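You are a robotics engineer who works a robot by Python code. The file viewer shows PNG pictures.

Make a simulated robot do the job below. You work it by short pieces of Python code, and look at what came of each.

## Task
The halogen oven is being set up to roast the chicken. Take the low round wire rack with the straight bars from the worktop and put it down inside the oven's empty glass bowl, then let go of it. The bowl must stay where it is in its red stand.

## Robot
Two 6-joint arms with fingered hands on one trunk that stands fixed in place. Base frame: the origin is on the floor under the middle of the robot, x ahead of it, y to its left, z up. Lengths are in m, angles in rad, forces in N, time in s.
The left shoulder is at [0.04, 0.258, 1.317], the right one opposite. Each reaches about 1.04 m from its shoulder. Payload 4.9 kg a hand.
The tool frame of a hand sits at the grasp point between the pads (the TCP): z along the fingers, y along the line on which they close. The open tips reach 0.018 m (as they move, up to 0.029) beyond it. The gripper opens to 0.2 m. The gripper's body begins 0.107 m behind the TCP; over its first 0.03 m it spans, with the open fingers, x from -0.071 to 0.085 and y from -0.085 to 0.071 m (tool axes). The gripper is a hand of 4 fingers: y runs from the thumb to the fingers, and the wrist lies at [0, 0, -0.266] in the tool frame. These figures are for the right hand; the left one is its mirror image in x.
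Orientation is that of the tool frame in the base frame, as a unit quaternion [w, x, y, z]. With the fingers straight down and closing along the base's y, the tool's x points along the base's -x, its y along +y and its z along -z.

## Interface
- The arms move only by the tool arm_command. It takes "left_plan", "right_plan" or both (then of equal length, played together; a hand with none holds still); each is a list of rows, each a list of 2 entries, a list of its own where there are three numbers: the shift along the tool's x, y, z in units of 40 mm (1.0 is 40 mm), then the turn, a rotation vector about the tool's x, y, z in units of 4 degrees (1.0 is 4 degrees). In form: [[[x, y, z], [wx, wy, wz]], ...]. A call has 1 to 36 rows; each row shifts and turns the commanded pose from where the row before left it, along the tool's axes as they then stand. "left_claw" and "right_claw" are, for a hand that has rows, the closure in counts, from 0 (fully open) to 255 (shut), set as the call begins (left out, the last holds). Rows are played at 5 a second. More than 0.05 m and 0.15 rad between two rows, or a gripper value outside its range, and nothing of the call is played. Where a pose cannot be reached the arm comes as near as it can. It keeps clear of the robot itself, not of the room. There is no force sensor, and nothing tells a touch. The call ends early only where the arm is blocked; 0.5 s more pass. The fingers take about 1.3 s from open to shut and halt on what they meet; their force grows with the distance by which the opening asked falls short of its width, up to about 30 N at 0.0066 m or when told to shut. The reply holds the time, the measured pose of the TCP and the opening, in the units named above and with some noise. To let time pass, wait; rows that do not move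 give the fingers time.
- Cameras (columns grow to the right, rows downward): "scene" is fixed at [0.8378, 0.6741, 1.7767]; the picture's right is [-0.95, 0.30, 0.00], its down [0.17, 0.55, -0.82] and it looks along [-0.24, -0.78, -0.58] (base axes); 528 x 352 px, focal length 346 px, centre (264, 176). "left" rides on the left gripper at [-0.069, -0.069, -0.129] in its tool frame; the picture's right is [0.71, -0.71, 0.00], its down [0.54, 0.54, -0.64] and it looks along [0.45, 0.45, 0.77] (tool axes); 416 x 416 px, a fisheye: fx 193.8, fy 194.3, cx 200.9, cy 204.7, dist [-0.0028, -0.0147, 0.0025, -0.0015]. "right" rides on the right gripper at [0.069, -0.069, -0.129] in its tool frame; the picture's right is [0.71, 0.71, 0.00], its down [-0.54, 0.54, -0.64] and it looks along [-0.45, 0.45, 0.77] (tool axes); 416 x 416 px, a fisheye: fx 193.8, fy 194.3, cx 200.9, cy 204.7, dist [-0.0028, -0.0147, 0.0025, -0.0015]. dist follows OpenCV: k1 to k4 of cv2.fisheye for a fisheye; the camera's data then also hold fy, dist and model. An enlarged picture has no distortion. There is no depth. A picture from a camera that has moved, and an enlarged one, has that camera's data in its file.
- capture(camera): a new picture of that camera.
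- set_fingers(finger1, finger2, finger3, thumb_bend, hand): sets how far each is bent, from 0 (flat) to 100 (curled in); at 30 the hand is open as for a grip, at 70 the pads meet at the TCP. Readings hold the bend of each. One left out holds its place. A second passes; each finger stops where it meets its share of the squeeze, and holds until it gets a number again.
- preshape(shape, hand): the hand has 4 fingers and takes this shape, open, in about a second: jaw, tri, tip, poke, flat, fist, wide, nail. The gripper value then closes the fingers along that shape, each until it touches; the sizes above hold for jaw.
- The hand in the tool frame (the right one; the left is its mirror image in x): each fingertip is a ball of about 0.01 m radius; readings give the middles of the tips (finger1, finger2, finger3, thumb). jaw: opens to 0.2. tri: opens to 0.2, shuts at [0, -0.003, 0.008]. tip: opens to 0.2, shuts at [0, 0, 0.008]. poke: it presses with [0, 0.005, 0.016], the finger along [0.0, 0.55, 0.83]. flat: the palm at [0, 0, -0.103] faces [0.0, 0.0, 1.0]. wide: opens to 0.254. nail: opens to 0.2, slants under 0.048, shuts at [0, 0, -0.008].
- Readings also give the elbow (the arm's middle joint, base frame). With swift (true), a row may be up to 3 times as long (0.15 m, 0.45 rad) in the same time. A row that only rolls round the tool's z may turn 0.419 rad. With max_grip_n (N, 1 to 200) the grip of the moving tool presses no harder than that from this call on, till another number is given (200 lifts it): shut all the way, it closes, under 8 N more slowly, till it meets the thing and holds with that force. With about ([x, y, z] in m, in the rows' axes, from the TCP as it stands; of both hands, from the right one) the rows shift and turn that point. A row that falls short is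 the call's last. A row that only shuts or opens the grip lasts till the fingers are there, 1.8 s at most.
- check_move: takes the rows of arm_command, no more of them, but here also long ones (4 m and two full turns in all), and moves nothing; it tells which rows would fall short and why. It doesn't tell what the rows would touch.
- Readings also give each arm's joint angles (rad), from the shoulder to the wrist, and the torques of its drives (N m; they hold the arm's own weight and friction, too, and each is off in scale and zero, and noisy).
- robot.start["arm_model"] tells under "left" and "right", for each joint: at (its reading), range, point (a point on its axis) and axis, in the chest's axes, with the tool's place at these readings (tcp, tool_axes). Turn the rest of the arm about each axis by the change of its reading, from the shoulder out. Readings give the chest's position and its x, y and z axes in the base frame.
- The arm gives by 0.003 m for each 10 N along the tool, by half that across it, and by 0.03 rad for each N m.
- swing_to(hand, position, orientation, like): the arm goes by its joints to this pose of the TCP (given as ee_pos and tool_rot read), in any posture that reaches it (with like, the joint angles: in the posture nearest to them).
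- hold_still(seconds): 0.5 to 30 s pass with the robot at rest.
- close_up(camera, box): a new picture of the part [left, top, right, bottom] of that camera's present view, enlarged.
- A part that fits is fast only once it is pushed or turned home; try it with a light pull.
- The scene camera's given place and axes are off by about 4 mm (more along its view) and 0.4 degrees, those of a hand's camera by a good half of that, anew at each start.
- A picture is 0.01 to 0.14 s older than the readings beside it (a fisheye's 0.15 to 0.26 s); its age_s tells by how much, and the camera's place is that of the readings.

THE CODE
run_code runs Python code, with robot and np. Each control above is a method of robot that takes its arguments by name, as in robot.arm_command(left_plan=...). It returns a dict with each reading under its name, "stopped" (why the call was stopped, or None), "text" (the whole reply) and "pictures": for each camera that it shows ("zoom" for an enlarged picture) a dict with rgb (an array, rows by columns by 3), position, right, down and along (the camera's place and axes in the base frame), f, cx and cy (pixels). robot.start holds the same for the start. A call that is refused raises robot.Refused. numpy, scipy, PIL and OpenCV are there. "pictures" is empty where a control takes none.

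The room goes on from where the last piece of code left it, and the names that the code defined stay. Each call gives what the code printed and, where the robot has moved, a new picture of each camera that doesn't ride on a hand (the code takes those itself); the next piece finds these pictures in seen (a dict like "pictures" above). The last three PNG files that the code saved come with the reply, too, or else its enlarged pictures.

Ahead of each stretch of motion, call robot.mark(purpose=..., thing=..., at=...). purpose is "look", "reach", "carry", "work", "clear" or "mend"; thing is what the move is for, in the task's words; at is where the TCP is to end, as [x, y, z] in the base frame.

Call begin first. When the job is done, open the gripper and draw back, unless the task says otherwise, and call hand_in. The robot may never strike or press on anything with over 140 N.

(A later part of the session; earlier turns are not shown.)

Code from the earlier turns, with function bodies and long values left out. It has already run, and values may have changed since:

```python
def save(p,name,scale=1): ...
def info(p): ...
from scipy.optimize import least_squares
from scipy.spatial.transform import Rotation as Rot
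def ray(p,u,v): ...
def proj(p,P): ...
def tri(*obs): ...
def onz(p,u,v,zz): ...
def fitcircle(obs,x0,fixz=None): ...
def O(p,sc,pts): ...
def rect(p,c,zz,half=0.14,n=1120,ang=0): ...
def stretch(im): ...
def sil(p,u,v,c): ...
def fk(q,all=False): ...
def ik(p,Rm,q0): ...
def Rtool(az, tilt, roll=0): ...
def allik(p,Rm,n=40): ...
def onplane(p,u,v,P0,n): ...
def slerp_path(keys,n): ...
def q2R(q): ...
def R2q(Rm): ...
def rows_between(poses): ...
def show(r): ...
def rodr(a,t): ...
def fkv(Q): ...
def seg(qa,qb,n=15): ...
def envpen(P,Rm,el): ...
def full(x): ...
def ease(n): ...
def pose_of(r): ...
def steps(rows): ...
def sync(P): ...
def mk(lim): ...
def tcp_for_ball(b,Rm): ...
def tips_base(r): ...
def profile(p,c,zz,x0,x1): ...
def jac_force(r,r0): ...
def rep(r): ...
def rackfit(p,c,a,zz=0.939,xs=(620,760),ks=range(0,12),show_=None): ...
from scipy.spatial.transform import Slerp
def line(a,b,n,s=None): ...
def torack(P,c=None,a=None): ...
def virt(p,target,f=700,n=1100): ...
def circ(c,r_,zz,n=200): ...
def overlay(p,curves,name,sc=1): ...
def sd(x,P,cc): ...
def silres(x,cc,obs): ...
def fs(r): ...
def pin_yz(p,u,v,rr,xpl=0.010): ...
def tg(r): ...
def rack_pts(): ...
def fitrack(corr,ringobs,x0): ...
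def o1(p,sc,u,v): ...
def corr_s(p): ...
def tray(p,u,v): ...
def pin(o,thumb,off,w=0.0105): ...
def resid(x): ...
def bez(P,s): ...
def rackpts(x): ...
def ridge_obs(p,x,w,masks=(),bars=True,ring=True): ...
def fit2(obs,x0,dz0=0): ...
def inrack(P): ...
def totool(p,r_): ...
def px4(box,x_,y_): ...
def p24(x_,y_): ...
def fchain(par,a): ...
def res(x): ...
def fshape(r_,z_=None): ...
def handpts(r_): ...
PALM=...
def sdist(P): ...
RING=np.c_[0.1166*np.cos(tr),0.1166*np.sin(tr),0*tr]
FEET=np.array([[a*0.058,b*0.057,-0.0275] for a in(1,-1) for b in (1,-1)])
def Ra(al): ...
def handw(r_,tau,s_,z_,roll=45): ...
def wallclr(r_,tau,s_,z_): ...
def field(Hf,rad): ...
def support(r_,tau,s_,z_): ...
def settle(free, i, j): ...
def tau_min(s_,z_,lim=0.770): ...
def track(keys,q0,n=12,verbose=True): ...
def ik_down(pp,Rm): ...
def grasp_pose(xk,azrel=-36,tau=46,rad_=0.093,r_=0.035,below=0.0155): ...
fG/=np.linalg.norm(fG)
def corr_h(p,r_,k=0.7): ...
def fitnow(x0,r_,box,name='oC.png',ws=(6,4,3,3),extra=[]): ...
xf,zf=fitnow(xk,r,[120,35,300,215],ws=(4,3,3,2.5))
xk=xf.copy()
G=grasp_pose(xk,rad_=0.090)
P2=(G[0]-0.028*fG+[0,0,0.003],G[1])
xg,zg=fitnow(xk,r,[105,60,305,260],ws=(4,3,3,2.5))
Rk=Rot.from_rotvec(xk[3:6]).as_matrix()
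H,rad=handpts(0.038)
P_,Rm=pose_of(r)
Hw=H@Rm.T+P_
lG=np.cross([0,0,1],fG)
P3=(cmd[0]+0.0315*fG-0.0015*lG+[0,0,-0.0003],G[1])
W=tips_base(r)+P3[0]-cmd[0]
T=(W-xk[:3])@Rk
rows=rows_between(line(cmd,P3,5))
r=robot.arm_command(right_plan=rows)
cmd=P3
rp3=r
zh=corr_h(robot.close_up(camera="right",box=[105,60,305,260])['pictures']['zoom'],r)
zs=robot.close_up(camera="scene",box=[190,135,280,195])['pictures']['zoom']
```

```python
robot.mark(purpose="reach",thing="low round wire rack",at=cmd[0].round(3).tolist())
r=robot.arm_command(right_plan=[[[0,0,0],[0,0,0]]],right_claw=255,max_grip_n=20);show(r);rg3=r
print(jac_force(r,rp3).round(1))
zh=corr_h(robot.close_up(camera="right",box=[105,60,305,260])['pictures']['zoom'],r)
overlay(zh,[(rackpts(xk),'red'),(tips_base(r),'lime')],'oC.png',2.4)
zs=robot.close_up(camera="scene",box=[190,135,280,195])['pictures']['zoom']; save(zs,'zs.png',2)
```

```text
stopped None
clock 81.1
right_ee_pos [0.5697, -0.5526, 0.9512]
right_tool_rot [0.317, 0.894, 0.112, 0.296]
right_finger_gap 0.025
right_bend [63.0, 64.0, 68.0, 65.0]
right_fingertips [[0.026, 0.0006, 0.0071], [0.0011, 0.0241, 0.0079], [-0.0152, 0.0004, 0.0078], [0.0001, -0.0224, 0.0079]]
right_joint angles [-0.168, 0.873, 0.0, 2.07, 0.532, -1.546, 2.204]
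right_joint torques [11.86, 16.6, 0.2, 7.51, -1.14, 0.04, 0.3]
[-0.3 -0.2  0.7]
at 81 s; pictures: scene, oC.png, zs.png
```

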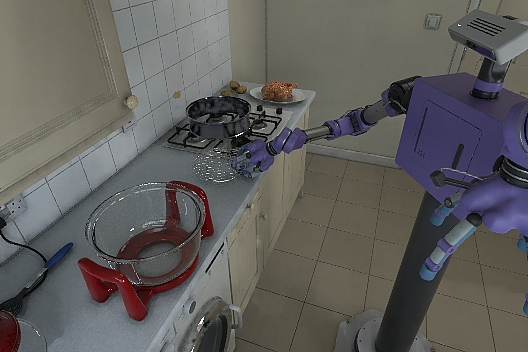

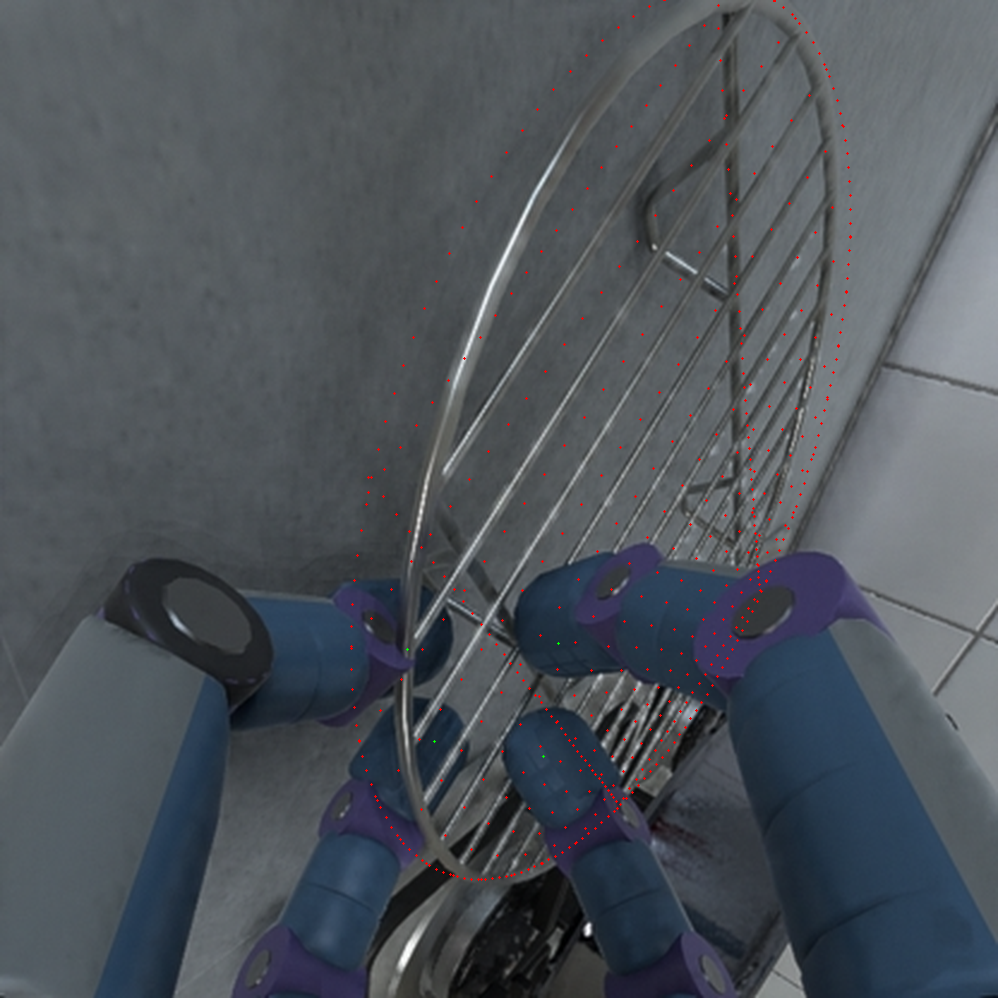

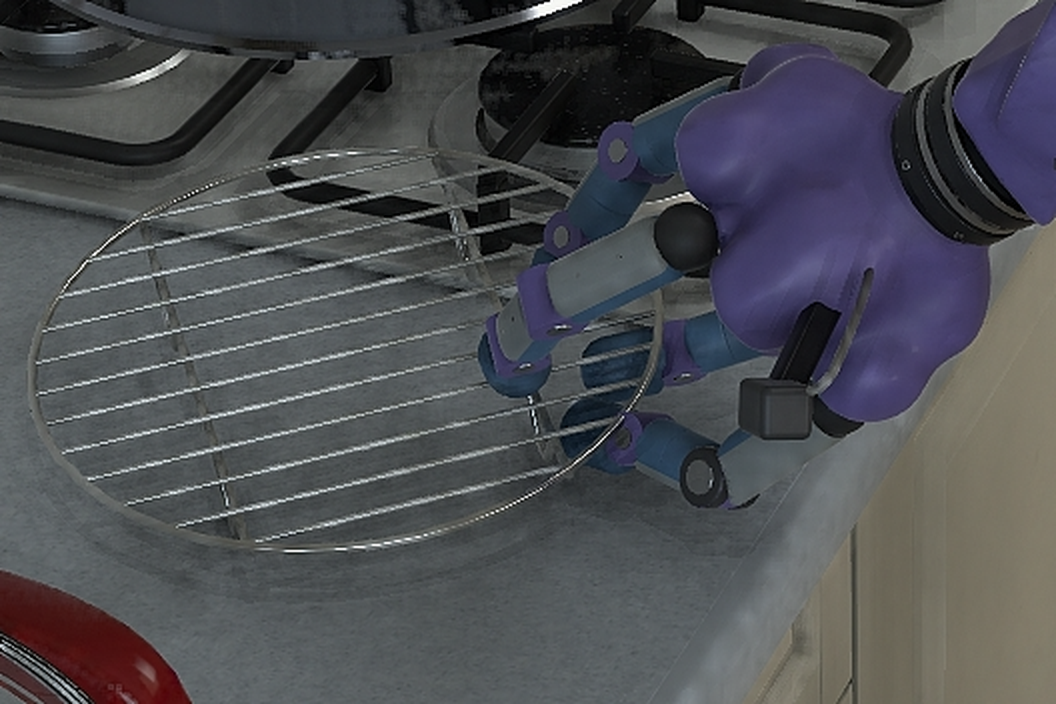

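```python
def fitboth(views,x0,ws=(5,4,3,2.5,2.5)):
    x=np.array(x0[:6]).copy()
    for w in ws:
        o=sum([ridge_obs(v,x,w) for v in views],[]);xx,e=fit2(o,x);x=xx[:6]
    print(len(o),x.round(4),round(e,5),Rot.from_rotvec(x[3:6]).as_matrix()[:,2].round(3));return x
zsc=corr_s(zs)
foot=xk[:3]+Rk@np.array([0.058,0.057,-0.029]);foot2=xk[:3]+Rk@np.array([0.058,-0.057,-0.029]);print(foot,foot2)
best=[]
for a1 in (2,4,6):
  for a2 in (0,-2,-4):
    Rd=Rot.from_rotvec(np.radians(a1)*np.array([0,1,0.])+np.radians(-a2)*np.array([1.,0,0])).as_matrix()
    x0=np.r_[foot+Rd@(xk[:3]-foot),Rot.from_matrix(Rd@Rk).as_rotvec()]
    best.append(fitboth([zsc],x0,ws=(4,3,2.5,2.5)))
```

```text
[ 0.7069 -0.541   0.9098] [ 0.7111 -0.6537  0.9265]
174 [ 0.6541 -0.5894  0.9522 -0.0814  0.0767  0.0066] 6e-05 [0.076 0.081 0.994]
174 [ 0.6541 -0.5894  0.9522 -0.0814  0.0767  0.0065] 6e-05 [0.076 0.081 0.994]
176 [ 0.654  -0.5907  0.9513 -0.0821  0.0762  0.0071] 6e-05 [0.076 0.082 0.994]
178 [ 0.654  -0.5906  0.9514 -0.0821  0.0764  0.0069] 6e-05 [0.076 0.082 0.994]
174 [ 0.6541 -0.5896  0.952  -0.0815  0.0767  0.0065] 6e-05 [0.076 0.082 0.994]
174 [ 0.6541 -0.5897  0.952  -0.0815  0.0768  0.0063] 6e-05 [0.076 0.082 0.994]
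73 [ 0.6539 -0.5791  0.9654 -0.1342  0.1044  0.0479] 0.00049 [0.101 0.136 0.986]
176 [ 0.654  -0.5901  0.9517 -0.0818  0.077   0.0061] 7e-05 [0.077 0.082 0.994]
173 [ 0.6541 -0.5891  0.9524 -0.0811  0.0764  0.007 ] 6e-05 [0.076 0.081 0.994]
at 81 s; pictures: none, as the robot has not moved
```

```python
xh=np.r_[0.654,-0.591,0.951,-0.082,0.0765,0.0067];Rh=Rot.from_rotvec(xh[3:]).as_matrix()
Npt=cmd[0]+0.008*cmd[1][:,2]; Nk=Rh.T@(Npt-xh[:3]); print(Nk)
BODY=np.vstack([RING,FEET+[0,0,-0.0015]])
AZ0=np.degrees(np.arctan2(fG[1],fG[0]))
roll0=np.arcsin(Rh[:,2]@lG)
def rackR(al):
    k=np.clip((al-12)/33,0,1)
    return Rot.from_rotvec(lG*np.radians(al)).as_matrix()@Rot.from_rotvec(fG*roll0*k).as_matrix()@Rh
path=[];c=xh[:3].copy();Rp=Rh;z0=(BODY@Rh.T+c)[:,2].min();print(z0)
for al in np.arange(0,60.1,1):
    Rn=rackR(al);i=(BODY@Rn.T)[:,2].argmin();c=c+Rp@BODY[i]-Rn@BODY[i];c[2]=z0-(BODY@Rn.T)[:,2].min();Rp=Rn
    path.append((al,c+Rn@Nk,Rn,c.copy()))
Rend=Rtool(AZ0,60,-45)
sl=Slerp([0,1],Rot.from_matrix([cmd[1],Rend]))
n=17;S=ease(n);poses=[];q=np.array(r['right_joint angles'])
for s_ in S:
    al=min(60,s_*68);j=int(al);j2=min(j+1,60);N=path[j][1]+(path[j2][1]-path[j][1])*(al-j)
    N=N+np.array([0,0,0.035])*np.clip((s_*68-52)/16,0,1)**1.5
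    Rm=sl(min(1,s_*1.6)).as_matrix();poses.append((N-0.008*Rm[:,2],Rm))
    q,e=ik(*poses[-1],q);H,rad=handpts(0.02);Hw=H@Rm.T+poses[-1][0]
    print(round(al),poses[-1][0].round(3),q.round(2),round(e,4),(Hw[...,2]-rad).min().round(3))
poses[0]=cmd;rows=rows_between(poses);print(steps(rows),robot.check_move(right_plan=rows)['text'])
```

```text
[-0.0799  0.0357 -0.0087]
0.9130889934893233
0 [ 0.568 -0.552  0.951] [-0.17  0.88  0.    2.07  0.54 -1.55  2.21] 0.0 0.919
2 [ 0.569 -0.553  0.953] [-0.17  0.88  0.    2.07  0.53 -1.54  2.22] 0.0 0.922
4 [ 0.571 -0.554  0.958] [-0.17  0.89  0.    2.08  0.53 -1.54  2.24] 0.0 0.926
8 [ 0.572 -0.556  0.963] [-0.17  0.9   0.    2.08  0.53 -1.54  2.25] 0.0 0.932
12 [ 0.575 -0.558  0.974] [-0.16  0.92  0.    2.09  0.54 -1.55  2.28] 0.0 0.943
16 [ 0.578 -0.561  0.986] [-0.15  0.95  0.    2.09  0.55 -1.55  2.31] 0.0 0.954
21 [ 0.583 -0.565  0.998] [-0.14  0.97  0.    2.09  0.55 -1.55  2.34] 0.0 0.966
26 [ 0.588 -0.571  1.01 ] [-0.13  0.99  0.    2.09  0.56 -1.55  2.36] 0.0 0.978
31 [ 0.595 -0.576  1.022] [-0.11  1.01  0.    2.08  0.56 -1.54  2.38] 0.0 0.99
37 [ 0.602 -0.583  1.033] [-0.08  1.01  0.    2.07  0.55 -1.53  2.38] 0.0 1.001
42 [ 0.611 -0.59   1.046] [-0.06  1.01  0.    2.05  0.55 -1.53  2.38] 0.0 1.014
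47 [ 0.62  -0.598  1.059] [-0.01  1.01  0.    2.03  0.58 -1.53  2.35] 0.0 1.027
52 [ 0.629 -0.605  1.07 ] [ 0.03  1.    0.    2.    0.6  -1.53  2.31] 0.0 1.038
56 [ 0.639 -0.613  1.084] [ 0.08  1.    0.    1.97  0.62 -1.54  2.27] 0.0 1.053
60 [ 0.647 -0.62   1.1  ] [ 0.14  0.99  0.    1.95  0.65 -1.55  2.23] 0.0 1.068
60 [ 0.647 -0.62   1.109] [ 0.15  1.    0.    1.95  0.67 -1.57  2.24] 0.0 1.077
60 [ 0.647 -0.62   1.116] [ 0.16  1.01  0.    1.95  0.69 -1.58  2.24] 0.0 1.085
60 [ 0.647 -0.62   1.122] [ 0.17  1.02  0.    1.96  0.7  -1.59  2.24] 0.0 1.09
(np.float64(0.019), np.float64(0.027)) every row is in reach
right fingertips at the last pose, as now bent (base frame): [[0.672, -0.616, 1.134], [0.65, -0.642, 1.133], [0.642, -0.629, 1.109], [0.657, -0.607, 1.104]]
at 81 s; pictures: scene
```

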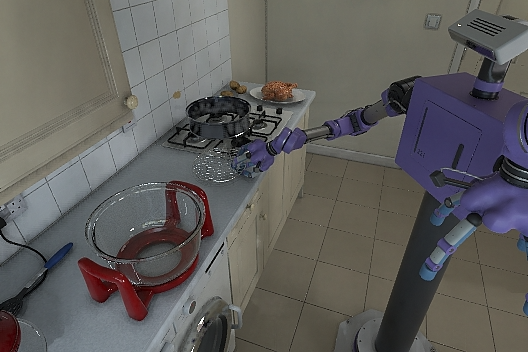

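```python
robot.mark(purpose="carry",thing="low round wire rack",at=poses[-1][0].round(3).tolist())
r=robot.arm_command(right_plan=rows);cmd=poses[-1];show(r);rl3=r
pD=corr_h(robot.capture(camera="right")['pictures']['right'],r);save(pD,'pD.png',2.4)
zs=robot.close_up(camera="scene",box=[160,100,295,190])['pictures']['zoom']; save(zs,'zs.png',2)
```

```text
stopped None
clock 85.0
right_ee_pos [0.6484, -0.6207, 1.1212]
right_tool_rot [0.336, 0.866, 0.04, 0.369]
right_finger_gap 0.0197
right_bend [71.0, 73.0, 73.0, 66.0]
right_fingertips [[0.0117, -0.001, 0.0028], [0.0024, 0.0072, 0.0017], [-0.0037, -0.0015, 0.0028], [0.0002, -0.0099, 0.0026]]
right_joint angles [0.173, 1.012, 0.0, 1.955, 0.705, -1.595, 2.238]
right_joint torques [16.6, 20.83, -0.06, 5.89, -1.79, 0.1, 0.26]
at 85 s; pictures: scene, pD.png, zs.png
```

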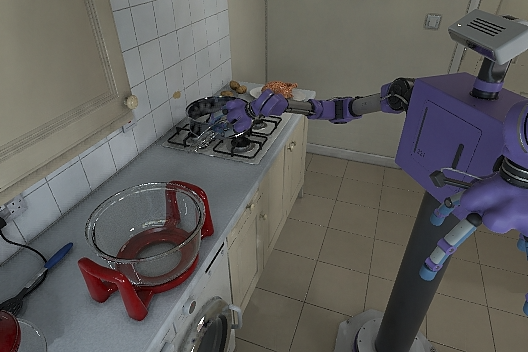

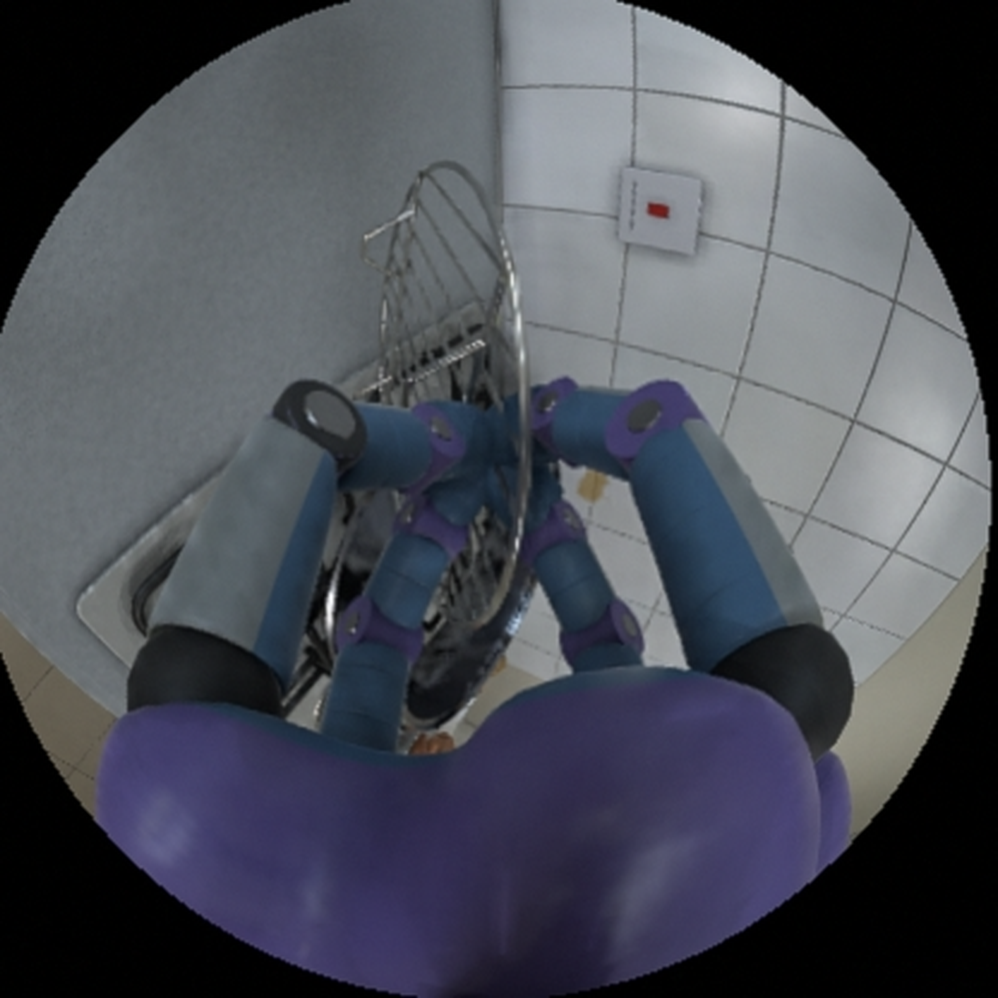

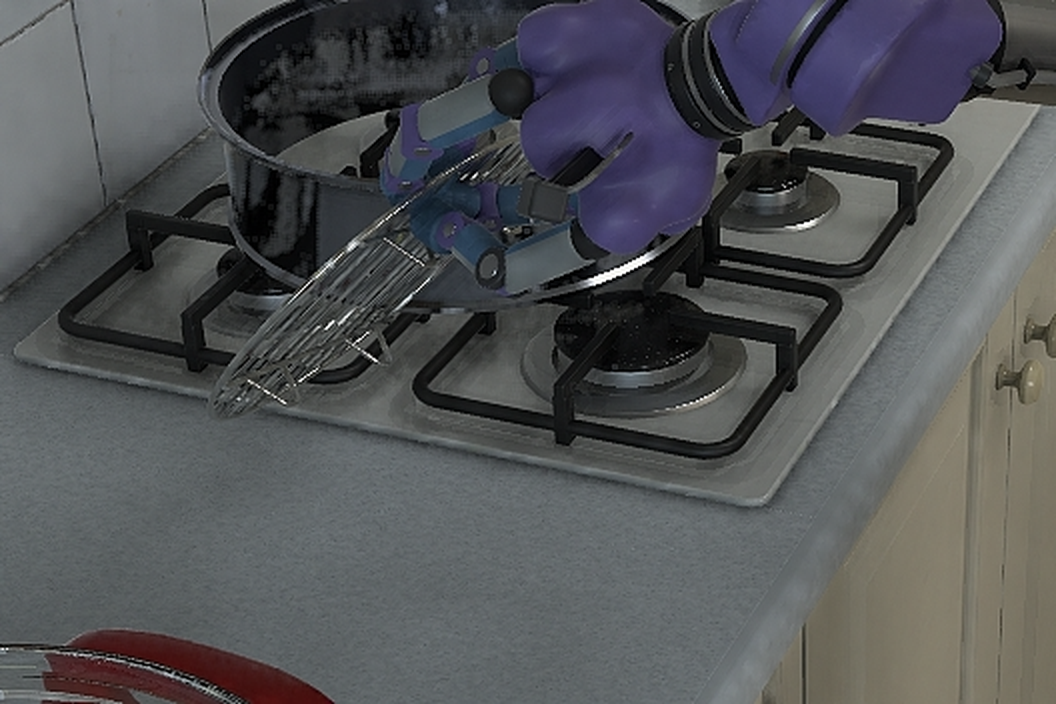

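```python
zsc=corr_s(zs)
zi=corr_h(robot.close_up(camera="right",box=[110,55,290,235])['pictures']['zoom'],r)
zj=corr_h(robot.close_up(camera="right",box=[110,150,270,310])['pictures']['zoom'],r)
P_,Rm=pose_of(r);Nw=P_+0.003*Rm[:,2]
Rn=rackR(47);x0=np.r_[Nw-Rn@np.array([-0.078,0.044,0]),Rot.from_matrix(Rn).as_rotvec()];print(x0)
LEG=np.array([[a*0.058,b*y_,z_] for a in (1,-1) for b in (1,-1) for y_,z_ in [(0.041,-0.003),(0.046,-0.015),(0.051,-0.0275),(0.064,-0.0275),(0.073,-0.015),(0.082,-0.003)]])
def legpts(x): return LEG@Rot.from_rotvec(x[3:6]).as_matrix().T+x[:3]
overlay(zi,[(rackpts(x0),'red'),(legpts(x0),'yellow')],'oC.png',2.4)
save(zj,'zj.png',2.4)
zs2=corr_s(robot.close_up(camera="scene",box=[178,112,253,162])['pictures']['zoom'])
overlay(zs2,[(rackpts(x0)[::2],'red'),(legpts(x0),'yellow')],'zs.png',2.4)
```

```text
[ 0.7069 -0.6477  1.055   0.5307  0.6333  0.0066]
at 85 s; pictures: oC.png, zj.png, zs.png
```

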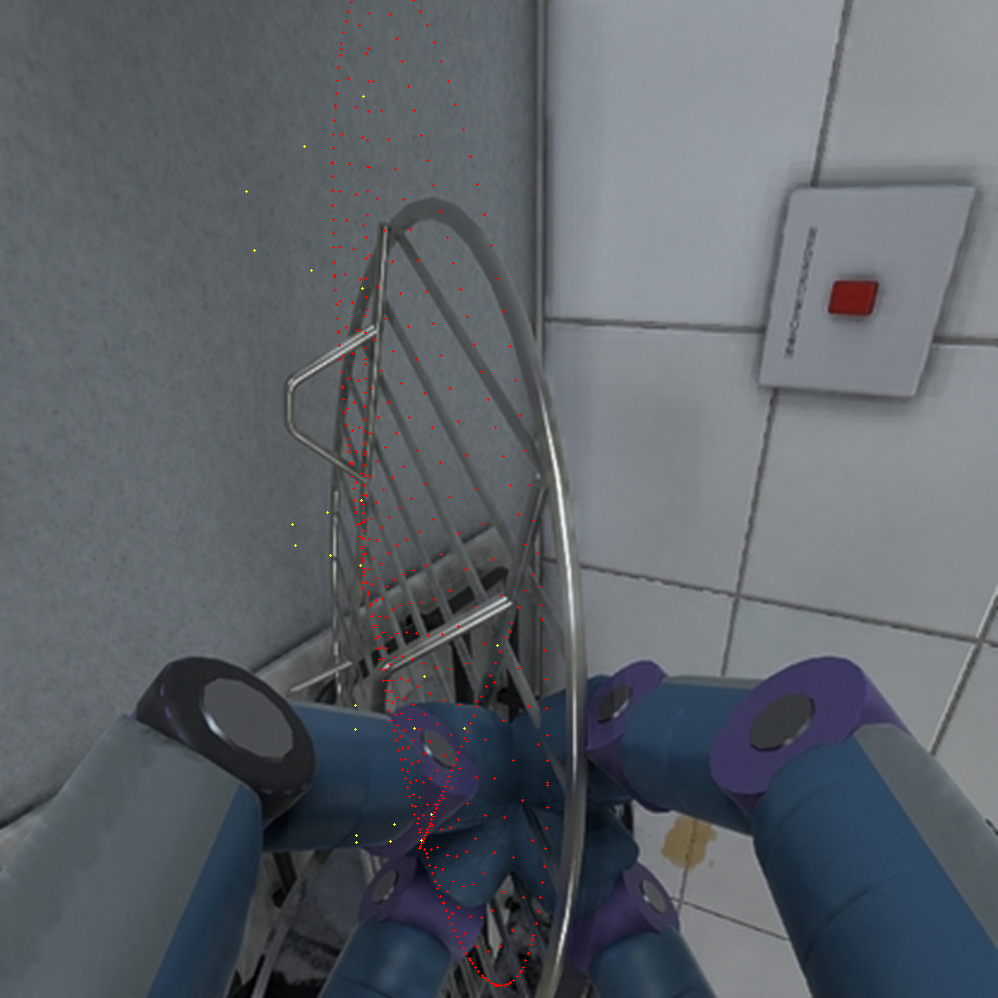

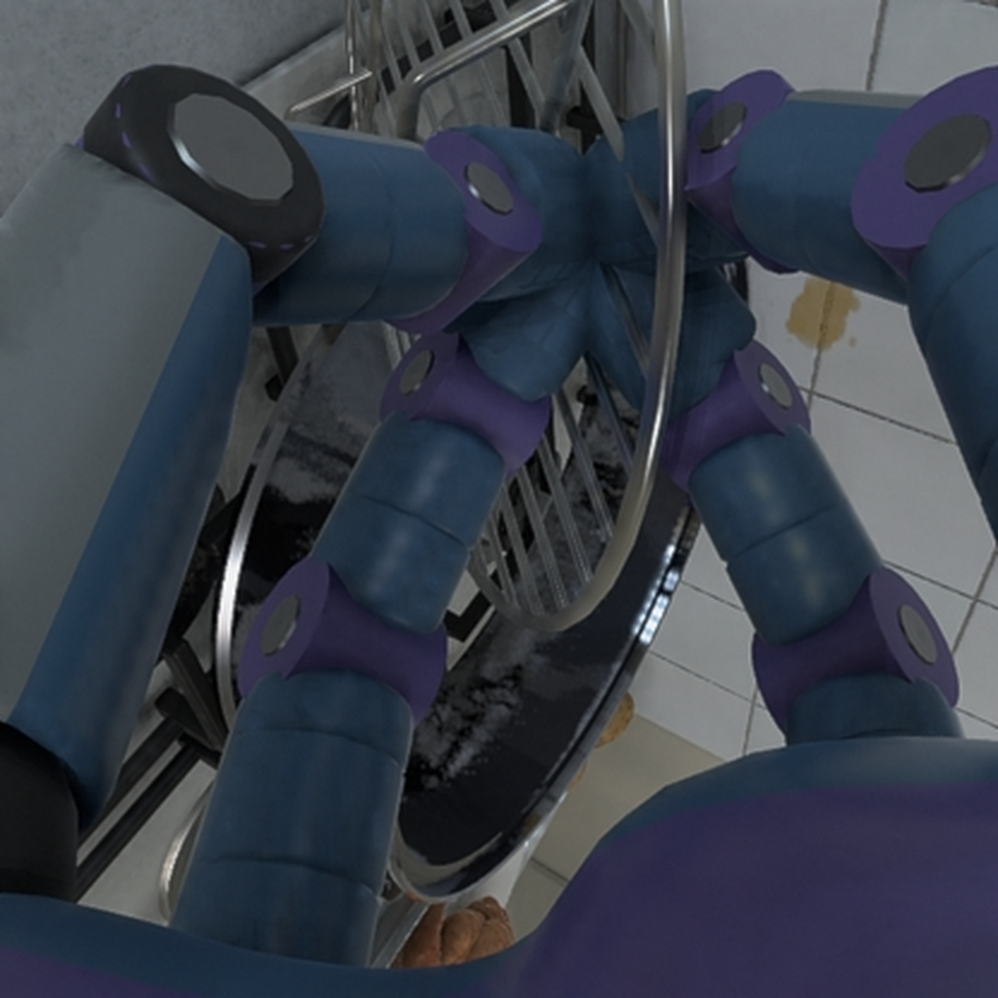

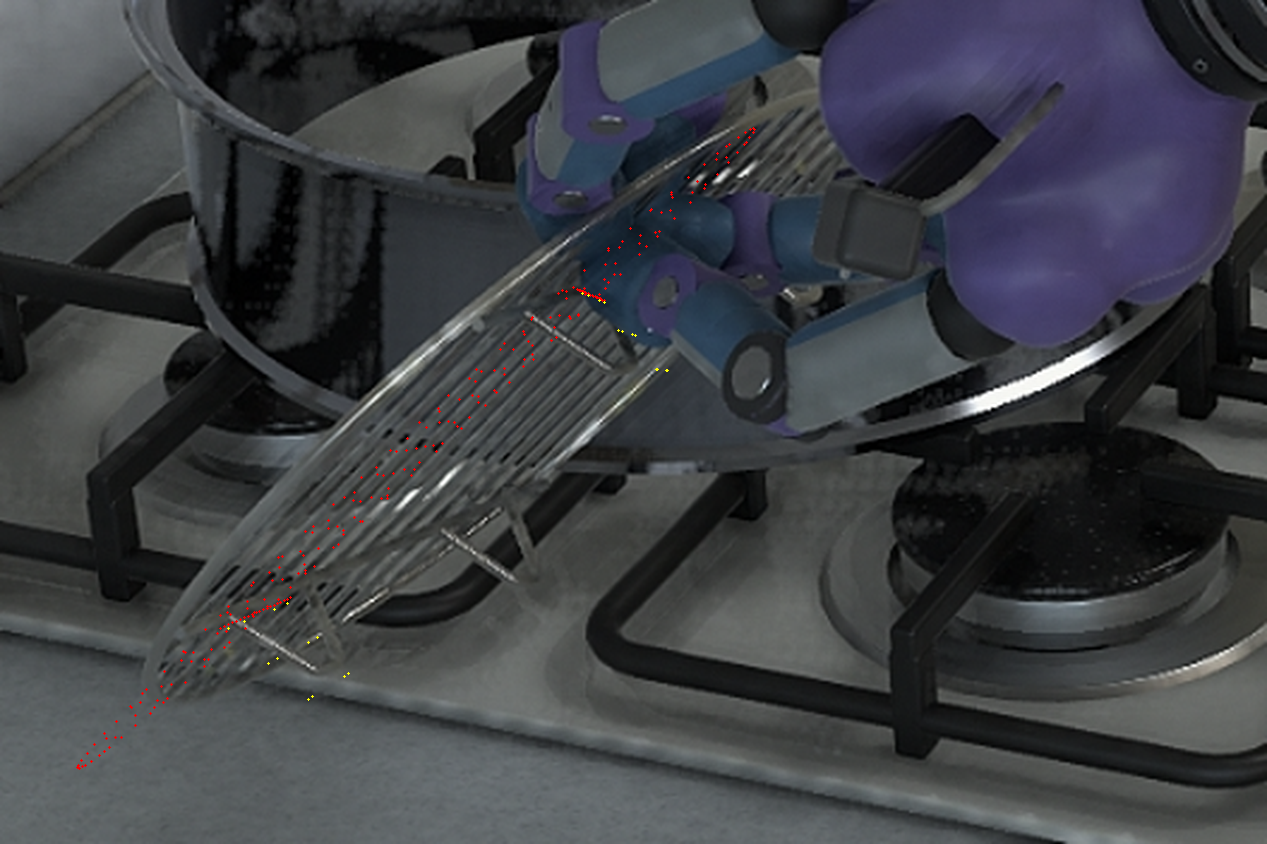

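```python
def P24(p,x_,y_): return (p,x_/2.4-.5,y_/2.4-.5)
def fitman(corr,ring,x0,leg0=(0.08,0.064,0.051,0.041,-0.0275),wl=0.15):
    cr=[(f,*ray(*o),w) for f,o,w in corr];rr=[(*ray(*o),w) for o,w in ring]
    def res(x):
        Rm=Rot.from_rotvec(x[3:6]).as_matrix();out=[]
        for f,o,d,w in cr:
            W=Rm@np.array(f(x[6:]))+x[:3]-o;out+=list((W-d*(W@d))*w)
        t=np.linspace(0,2*np.pi,1441);C=np.c_[0.1166*np.cos(t),0.1166*np.sin(t),0*t]@Rm.T+x[:3]
        for o,d,w in rr:
            W=C-o;D=W-np.outer(W@d,d);dist=np.linalg.norm(D,axis=1);i=dist.argmin();i=min(i,1439)
            tg_=C[i+1]-C[i];nn=np.cross(d,tg_);nn/=np.linalg.norm(nn);out.append((W[i]@nn)*w)
        return np.r_[out,(x[6:]-leg0)*wl]
    s=least_squares(res,np.r_[x0[:6],leg0],loss='soft_l1',f_scale=0.001,diff_step=1e-4);print('res',np.abs(s.fun).max().round(4),np.median(np.abs(s.fun)).round(4));return s.x
corr=[(lambda L:(0.058,0.101,-0.003),P24(zi,386,228),1),(lambda L:(0.058,L[0],-0.003),P24(zi,374,329),1),(lambda L:(0.058,L[1],L[4]),P24(zi,291,383),1),(lambda L:(0.058,L[2],L[4]),P24(zi,292,428),1),(lambda L:(0.058,L[3],-0.003),P24(zi,365,480),1),
(lambda L:(-0.058,0.101,-0.003),P24(zi,542,480),1),(lambda L:(-0.058,L[0],-0.003),P24(zi,510,602),1),(lambda L:(-0.058,L[1],L[4]),P24(zi,386,668),1),(lambda L:(0.058,-L[2],L[4]),P24(zi,293,690),1),
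(lambda L:(0.058,L[0],-0.003),P24(zs2,228,614),.4),(lambda L:(0.058,L[1],L[4]),P24(zs2,315,668),.4),(lambda L:(0.058,-L[3],-0.003),P24(zs2,443,531),.4),(lambda L:(0.058,-L[2],L[4]),P24(zs2,517,581),.4),(lambda L:(-0.058,L[0],-0.003),P24(zs2,527,313),.4),(lambda L:(-0.058,L[1],L[4]),P24(zs2,612,369),.4)]
xm=fitman(corr,[],x0);print(xm.round(4))
ring=[(P24(zi,*a),1) for a in [(432,205),(470,232),(505,297),(535,375),(558,470),(572,600),(578,730),(572,860),(550,970),(335,520)]]+[(P24(zj,*a),1) for a in [(672,300),(645,470),(615,560),(555,622)]]+[(P24(zs2,*a),.4) for a in [(150,680),(200,585),(400,375),(600,210),(800,98),(560,460)]]
xm=fitman(corr,ring,xm);print(xm.round(4))
Rk=Rot.from_rotvec(xm[3:6]).as_matrix();print('normal',Rk[:,2].round(3),'slant',np.degrees(np.arccos(Rk[2,2])).round(1),'dip az',np.degrees(np.arctan2(Rk[1,2],Rk[0,2])).round(1))
print('tips in rack',((tips_base(r)-xm[:3])@Rk).round(4))
R0=Rtool(AZ0,60,0);print('rack centre in unrolled tool',R0.T@(xm[:3]-P_),'normal',R0.T@Rk[:,2])
overlay(zi,[(rackpts(xm[:6]),'red')],'oC.png',2.4);overlay(zs2,[(rackpts(xm[:6])[::2],'red')],'zs.png',2.4)
```

```text
res 0.0007 0.0002
[ 0.6814 -0.6676  1.0537  0.5378  0.7294 -0.4377  0.0778  0.0625  0.0501
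  0.0365 -0.025 ]
res 0.0007 0.0001
[ 0.6817 -0.6679  1.0538  0.5365  0.7303 -0.4369  0.0777  0.0624  0.0501
  0.0364 -0.0252]
normal [ 0.506 -0.597  0.623] slant 51.5 dip az -49.7
tips in rack [[-0.0769  0.0487  0.0038]
 [-0.0811  0.0371  0.0043]
 [-0.0764  0.0362 -0.0052]
 [-0.0732  0.0438 -0.0094]]
rack centre in unrolled tool [-0.0305  0.015   0.082 ] normal [0.9247 0.1356 0.3558]
at 85 s; pictures: oC.png, zs.png
```

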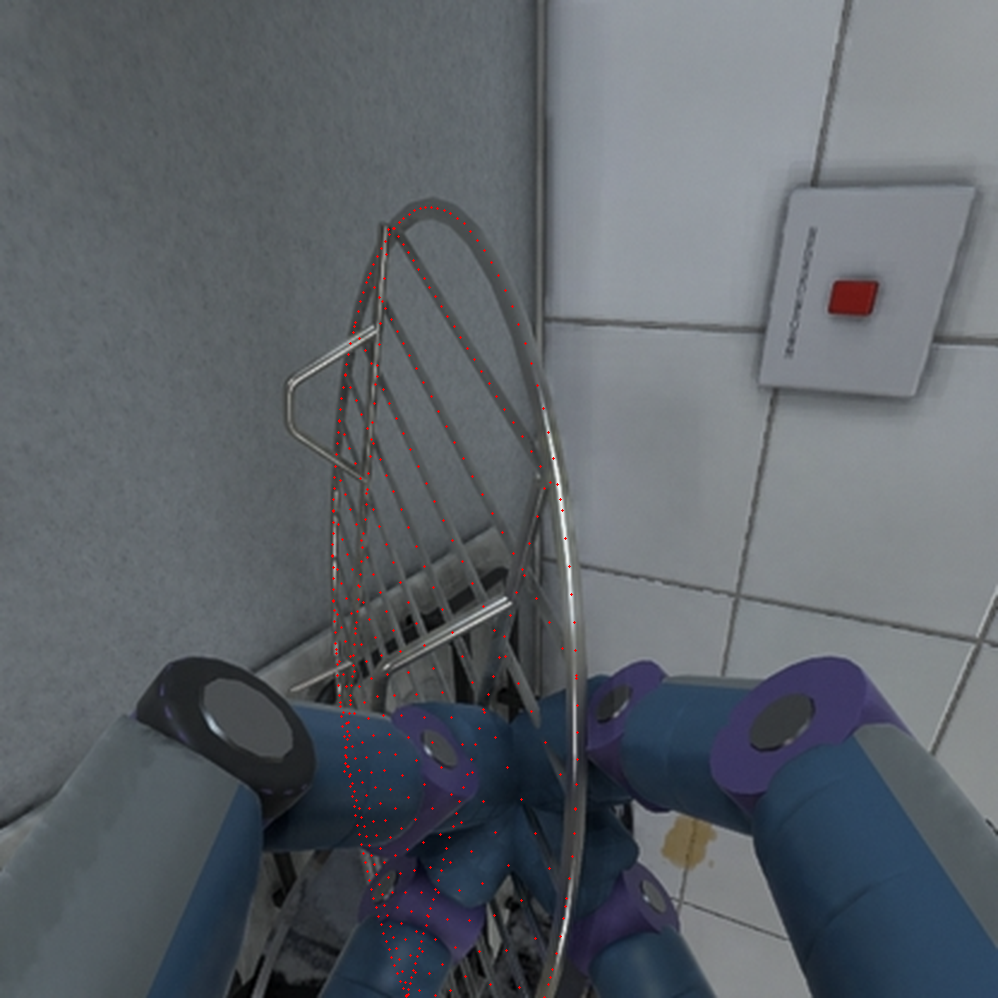

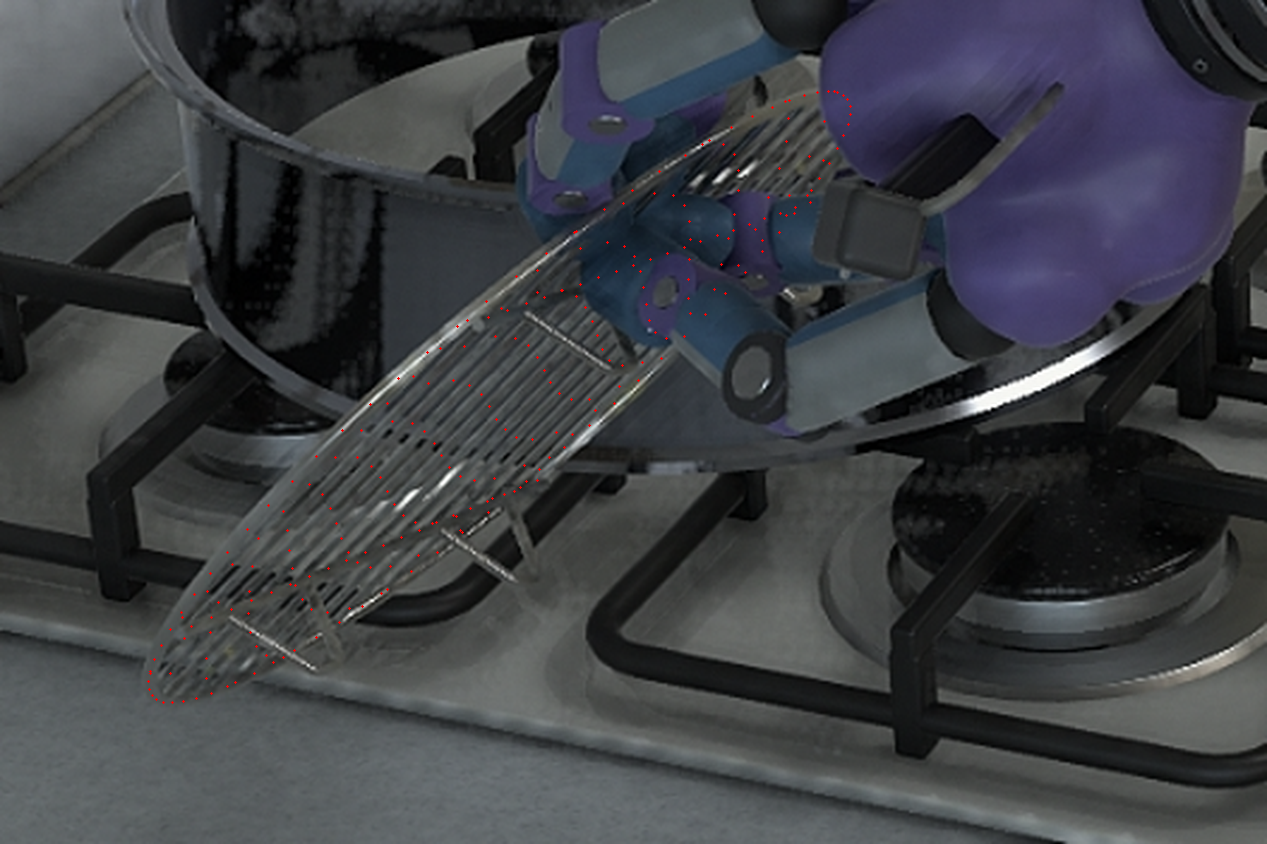

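```python
P_,Rm=pose_of(rl3);Rk=Rot.from_rotvec(xm[3:6]).as_matrix()
relR=Rm.T@Rk;relp=Rm.T@(xm[:3]-P_)
LEG=np.array([[a*0.058,b*y_,z_] for a in (1,-1) for b in (1,-1) for y_,z_ in [(0.0364,-0.003),(0.043,-0.014),(0.050,-0.0252),(0.0624,-0.0252),(0.07,-0.014),(0.0777,-0.003)]])
BODY=np.vstack([RING,LEG])
def rack_of(pose): return pose[0]+pose[1]@relp,pose[1]@relR
BC=np.array([0.943,-0.152,0]);AZL=5;fL=np.array([np.cos(np.radians(AZL)),np.sin(np.radians(AZL)),0]);lL=np.cross([0,0,1],fL)
Rov=Rtool(15,50,-45);c_,Rk_=rack_of((np.zeros(3),Rov));print('slant',np.degrees(np.arccos(Rk_[2,2])).round(1),'dip',np.degrees(np.arctan2(Rk_[1,2],Rk_[0,2])).round(1),c_)
pov=BC+0.03*fL-np.r_[c_[:2],0]+[0,0,1.305];print(pov)
n=21;S=ease(n);sl=Slerp([0,1],Rot.from_matrix([cmd[1],Rov]))
Pb=[cmd[0],cmd[0]+[0.0,0.03,0.17],[0.69,-0.40,1.35],[0.76,-0.20,1.33],pov]
poses=[(bez(Pb,s_),sl(np.clip((s_-0.05)/0.95,0,1)).as_matrix()) for s_ in S]
nw=np.array([np.cos(np.radians(-37.4)),np.sin(np.radians(-37.4)),0]);q=np.array(r['right_joint angles'])
ha,hb=np.array([0.738,-0.271,1.07]),np.array([0.88,-0.38,1.07]);HAND=np.array([ha+(hb-ha)*t for t in np.linspace(-0.1,1.1,30)]);RIM=circ(BC,0.16,1.093)
H,rad=handpts(0.012);HP=np.vstack([H.reshape(-1,3),PALM,[[0.069,-0.069,-0.129]]])
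for pp,Rm in poses:
    q,e=ik(pp,Rm,q);c_,Rk_=rack_of((pp,Rm));B=BODY@Rk_.T+c_;A=np.vstack([B,HP@Rm.T+pp]);hi=A[A[:,2]>1.28]
    cup=-((hi-[0.932,-0.3735,0])@nw).max() if len(hi) else 9
    dist=lambda X:np.linalg.norm(A[:,None]-X[None],axis=2).min()
    print(pp.round(3),q.round(2),round(e,4),'low',B[:,2].min().round(3),'cup',round(cup,3),'handle',dist(HAND).round(3),'rim',dist(RIM).round(3))
rows=rows_between(poses);print(steps(rows),robot.check_move(right_plan=rows)['text'])
```

```text
slant 61.2 dip 6.1 [ 0.0458 -0.0034 -0.076 ]
[ 0.9271 -0.146   1.305 ]
[ 0.647 -0.62   1.122] [ 0.17  1.02  0.    1.96  0.7  -1.59  2.24] 0.0 low 0.964 cup 9 handle 0.235 rim 0.308
[ 0.647 -0.617  1.136] [ 0.2   1.02  0.    1.97  0.73 -1.63  2.24] 0.0 low 0.978 cup 9 handle 0.233 rim 0.306
[ 0.648 -0.612  1.154] [ 0.24  1.    0.    1.98  0.76 -1.69  2.23] 0.0 low 0.996 cup 0.167 handle 0.23 rim 0.301
[ 0.649 -0.603  1.176] [ 0.28  1.02  0.    1.99  0.83 -1.72  2.21] 0.0 low 1.017 cup 0.145 handle 0.222 rim 0.291
[ 0.651 -0.59   1.199] [ 0.34  1.02  0.    2.01  0.9  -1.76  2.17] 0.0 low 1.039 cup 0.149 handle 0.212 rim 0.278
[ 0.655 -0.573  1.222] [ 0.41  0.98  0.    2.02  0.96 -1.83  2.12] 0.0 low 1.061 cup 0.122 handle 0.199 rim 0.261
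[ 0.66  -0.55   1.244] [ 0.5   0.9   0.    2.02  1.   -1.92  2.07] 0.0 low 1.082 cup 0.112 handle 0.183 rim 0.241
[ 0.667 -0.522  1.265] [ 0.59  0.79  0.    2.02  1.03 -2.03  2.02] 0.0 low 1.102 cup 0.11 handle 0.165 rim 0.216
[ 0.676 -0.49   1.283] [ 0.67  0.66  0.    2.01  1.05 -2.15  1.97] 0.0 low 1.118 cup 0.12 handle 0.145 rim 0.189
[ 0.688 -0.454  1.298] [ 0.75  0.53  0.    2.    1.04 -2.24  1.92] 0.0 low 1.132 cup 0.113 handle 0.124 rim 0.159
[ 0.701 -0.415  1.309] [ 0.81  0.39  0.    1.97  1.01 -2.31  1.87] 0.0 low 1.142 cup 0.114 handle 0.105 rim 0.13
[ 0.717 -0.376  1.317] [ 0.87  0.27  0.    1.93  0.95 -2.34  1.8 ] 0.0 low 1.149 cup 0.113 handle 0.091 rim 0.102
[ 0.735 -0.336  1.322] [ 0.91  0.16  0.    1.87  0.89 -2.33  1.73] 0.0 low 1.152 cup 0.11 handle 0.084 rim 0.079
[ 0.756 -0.299  1.325] [ 0.95  0.06  0.    1.8   0.82 -2.29  1.65] 0.0 low 1.153 cup 0.111 handle 0.085 rim 0.065
[ 0.778 -0.264  1.325] [ 0.98 -0.    0.    1.72  0.76 -2.23  1.58] 0.0 low 1.152 cup 0.109 handle 0.095 rim 0.06
[ 0.802 -0.234  1.323] [ 1.02 -0.05  0.    1.63  0.72 -2.16  1.5 ] 0.0 low 1.149 cup 0.104 handle 0.111 rim 0.063
[ 0.826 -0.208  1.32 ] [ 1.06 -0.08  0.    1.53  0.68 -2.08  1.44] 0.0 low 1.145 cup 0.102 handle 0.13 rim 0.072
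[ 0.85  -0.187  1.317] [ 1.1  -0.1   0.    1.42  0.66 -1.99  1.37] 0.0 low 1.141 cup 0.092 handle 0.151 rim 0.082
[ 0.874 -0.171  1.313] [ 1.15 -0.1   0.    1.3   0.65 -1.91  1.31] 0.0 low 1.137 cup 0.087 handle 0.171 rim 0.088
[ 0.895 -0.159  1.31 ] [ 1.2  -0.1   0.    1.18  0.64 -1.82  1.25] 0.0 low 1.133 cup 0.074 handle 0.188 rim 0.09
[ 0.913 -0.151  1.307] [ 1.25 -0.1   0.    1.07  0.63 -1.75  1.19] 0.0 low 1.129 cup 0.063 handle 0.203 rim 0.085
[ 0.927 -0.146  1.305] [ 1.29 -0.09  0.    0.98  0.63 -1.69  1.15] 0.0 low 1.127 cup 0.06 handle 0.213 rim 0.078
(np.float64(0.0435), np.float64(0.064)) every row is in reach
right fingertips at the last pose, as now bent (base frame): [[0.932, -0.135, 1.309], [0.933, -0.148, 1.309], [0.927, -0.147, 1.3], [0.923, -0.14, 1.298]]
at 85 s; pictures: scene
```

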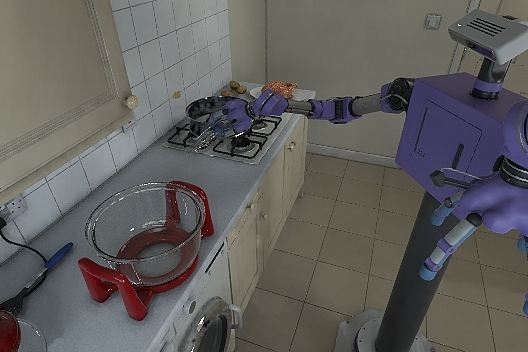

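```python
pov=pov+[0,0,-0.03]
Pb=[cmd[0],cmd[0]+[0.0,0.03,0.17],[0.69,-0.40,1.35],[0.76,-0.20,1.33],pov+[-0.03,-0.005,0.045],pov]
poses=[(bez(Pb,s_),sl(np.clip((s_-0.05)/0.9,0,1)).as_matrix()) for s_ in ease(22)]
out=[];q=np.array(r['right_joint angles'])
for pp,Rm in poses:
    q,e=ik(pp,Rm,q);c_,Rk_=rack_of((pp,Rm));B=BODY@Rk_.T+c_;A=np.vstack([B,HP@Rm.T+pp]);hi=A[A[:,2]>1.28]
    dist=lambda X:np.linalg.norm(A[:,None]-X[None],axis=2).min()
    out.append([e,q[1],-((hi-[0.932,-0.3735,0])@nw).max() if len(hi) else 9,dist(HAND),dist(RIM)])
out=np.array(out);print(out.max(0).round(3),out.min(0).round(3))
rows=rows_between(poses);print(steps(rows));assert out[:,2:].min()>0.045 and out[:,0].max()<1e-4 and steps(rows)[0]<0.05
robot.mark(purpose="carry",thing="low round wire rack",at=pov.round(3).tolist())
r=robot.arm_command(right_plan=rows);cmd=poses[-1];show(r);rov=r
pE=corr_h(robot.capture(camera="right")['pictures']['right'],r)
c_,Rk_=rack_of(pose_of(r));xo=np.r_[c_,Rot.from_matrix(Rk_).as_rotvec()]
overlay(pE,[(rackpts(xo)[::2],'red'),(circ(BC,0.17,1.088),'lime'),(circ(BC,0.147,1.085),'yellow')],'pE.png',2.4)
zs=corr_s(robot.close_up(camera="scene",box=[50,130,290,290])['pictures']['zoom'])
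overlay(zs,[(rackpts(xo)[::2],'red'),(circ(BC,0.17,1.088),'lime')],'zs.png',2.4)
```

```text
[0.    1.016 9.    0.235 0.308] [ 0.    -0.13   0.084  0.083  0.059]
(np.float64(0.0479), np.float64(0.065))
stopped None
clock 89.7
right_ee_pos [0.9269, -0.1455, 1.2745]
right_tool_rot [0.11, 0.784, 0.454, 0.408]
right_finger_gap 0.0196
right_bend [71.0, 73.0, 73.0, 67.0]
right_fingertips [[0.0134, -0.0039, 0.0029], [0.0039, 0.0075, 0.0007], [-0.0037, -0.0015, 0.0028], [0.0002, -0.0099, 0.0026]]
right_joint angles [1.229, -0.098, 0.0, 1.012, 0.609, -1.658, 1.126]
right_joint torques [34.23, -1.03, -0.05, 11.52, 0.21, 1.17, 0.29]
at 90 s; pictures: scene, pE.png, zs.png
```

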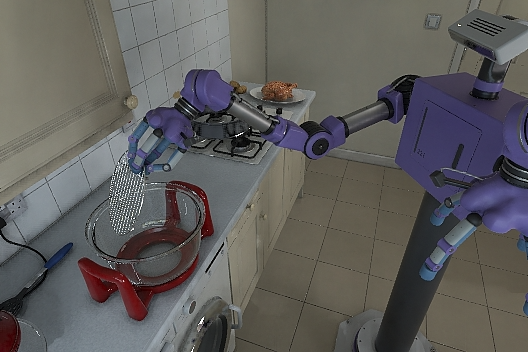

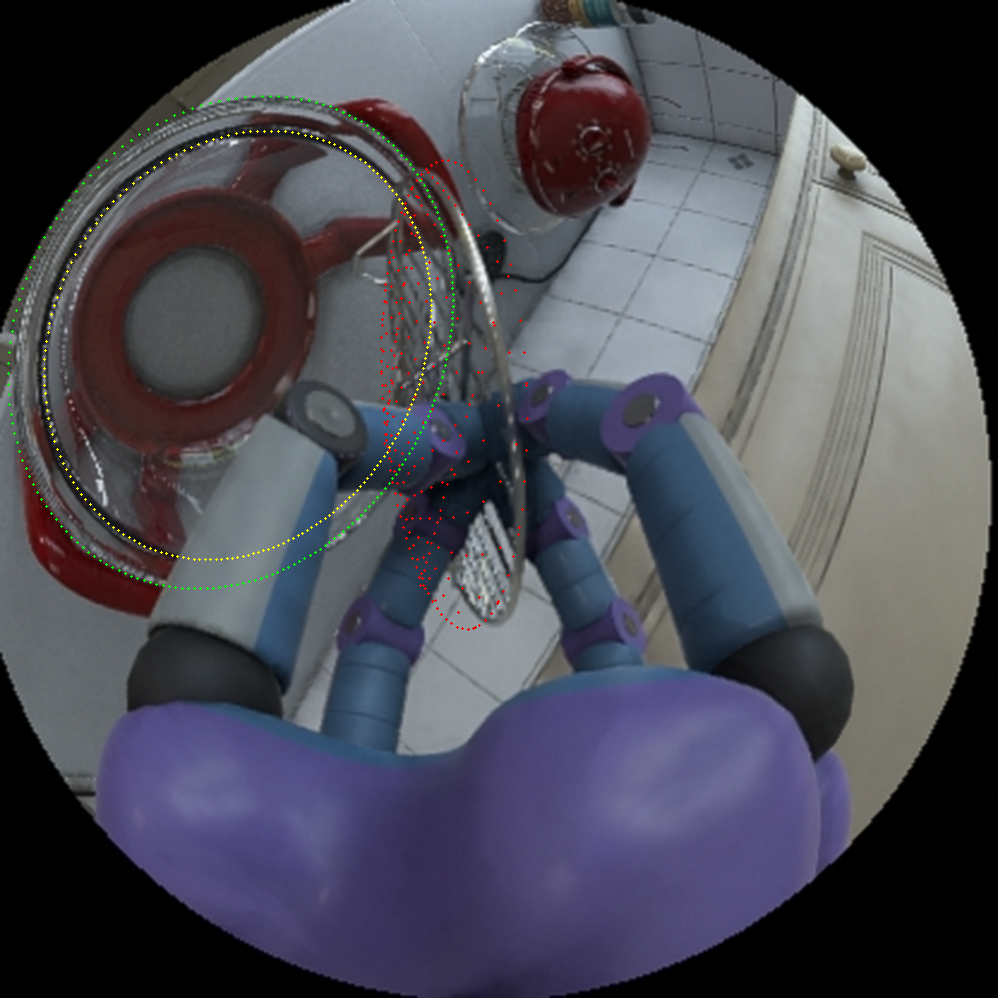

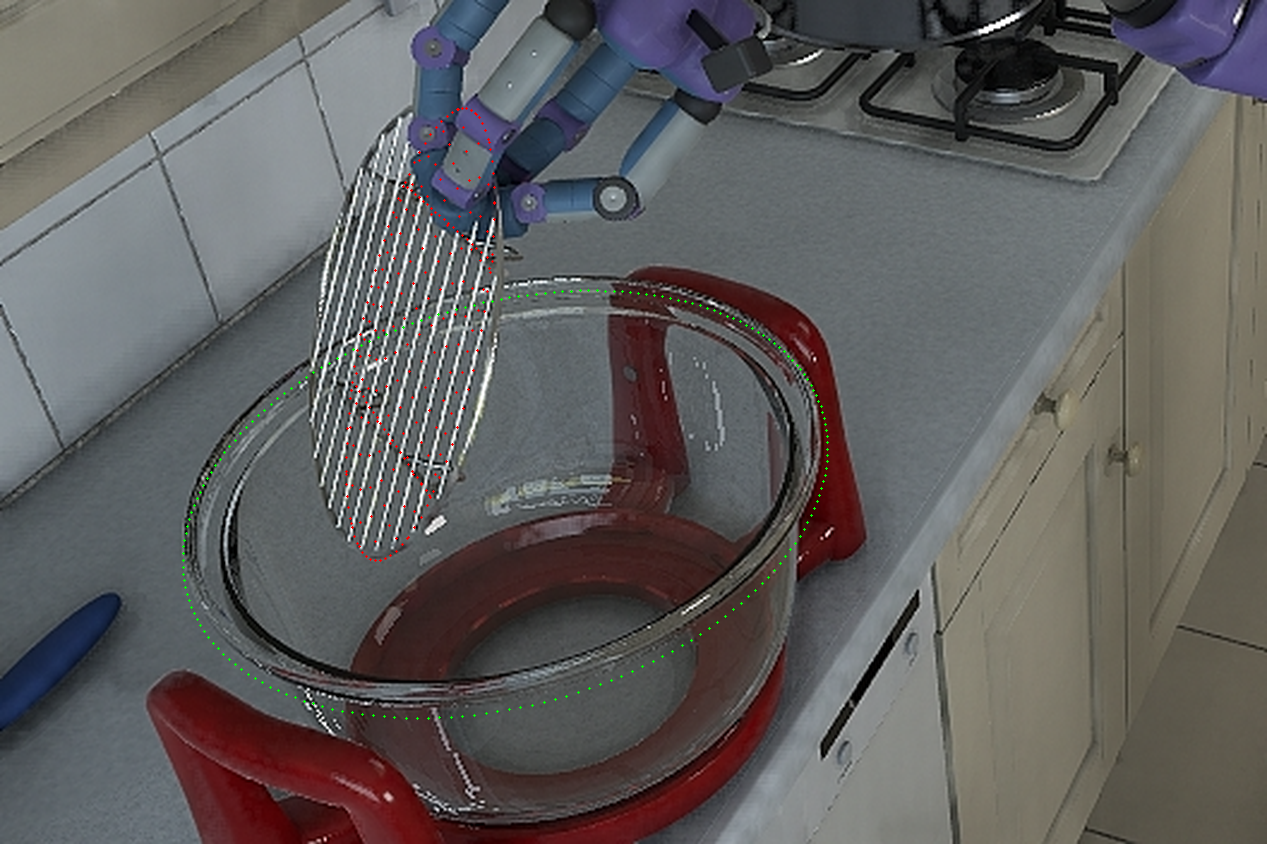

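```python
zi=corr_h(robot.close_up(camera="right",box=[110,55,290,235])['pictures']['zoom'],r)
zj=corr_h(robot.close_up(camera="right",box=[110,150,270,310])['pictures']['zoom'],r)
zs2r=robot.close_up(camera="scene",box=[65,142,215,242])['pictures']['zoom']
save(zi,'zi.png',2.4);save(zj,'zj.png',2.4);save(zs2r,'zs.png',2.4)
```

```text
at 90 s; pictures: zi.png, zj.png, zs.png
```

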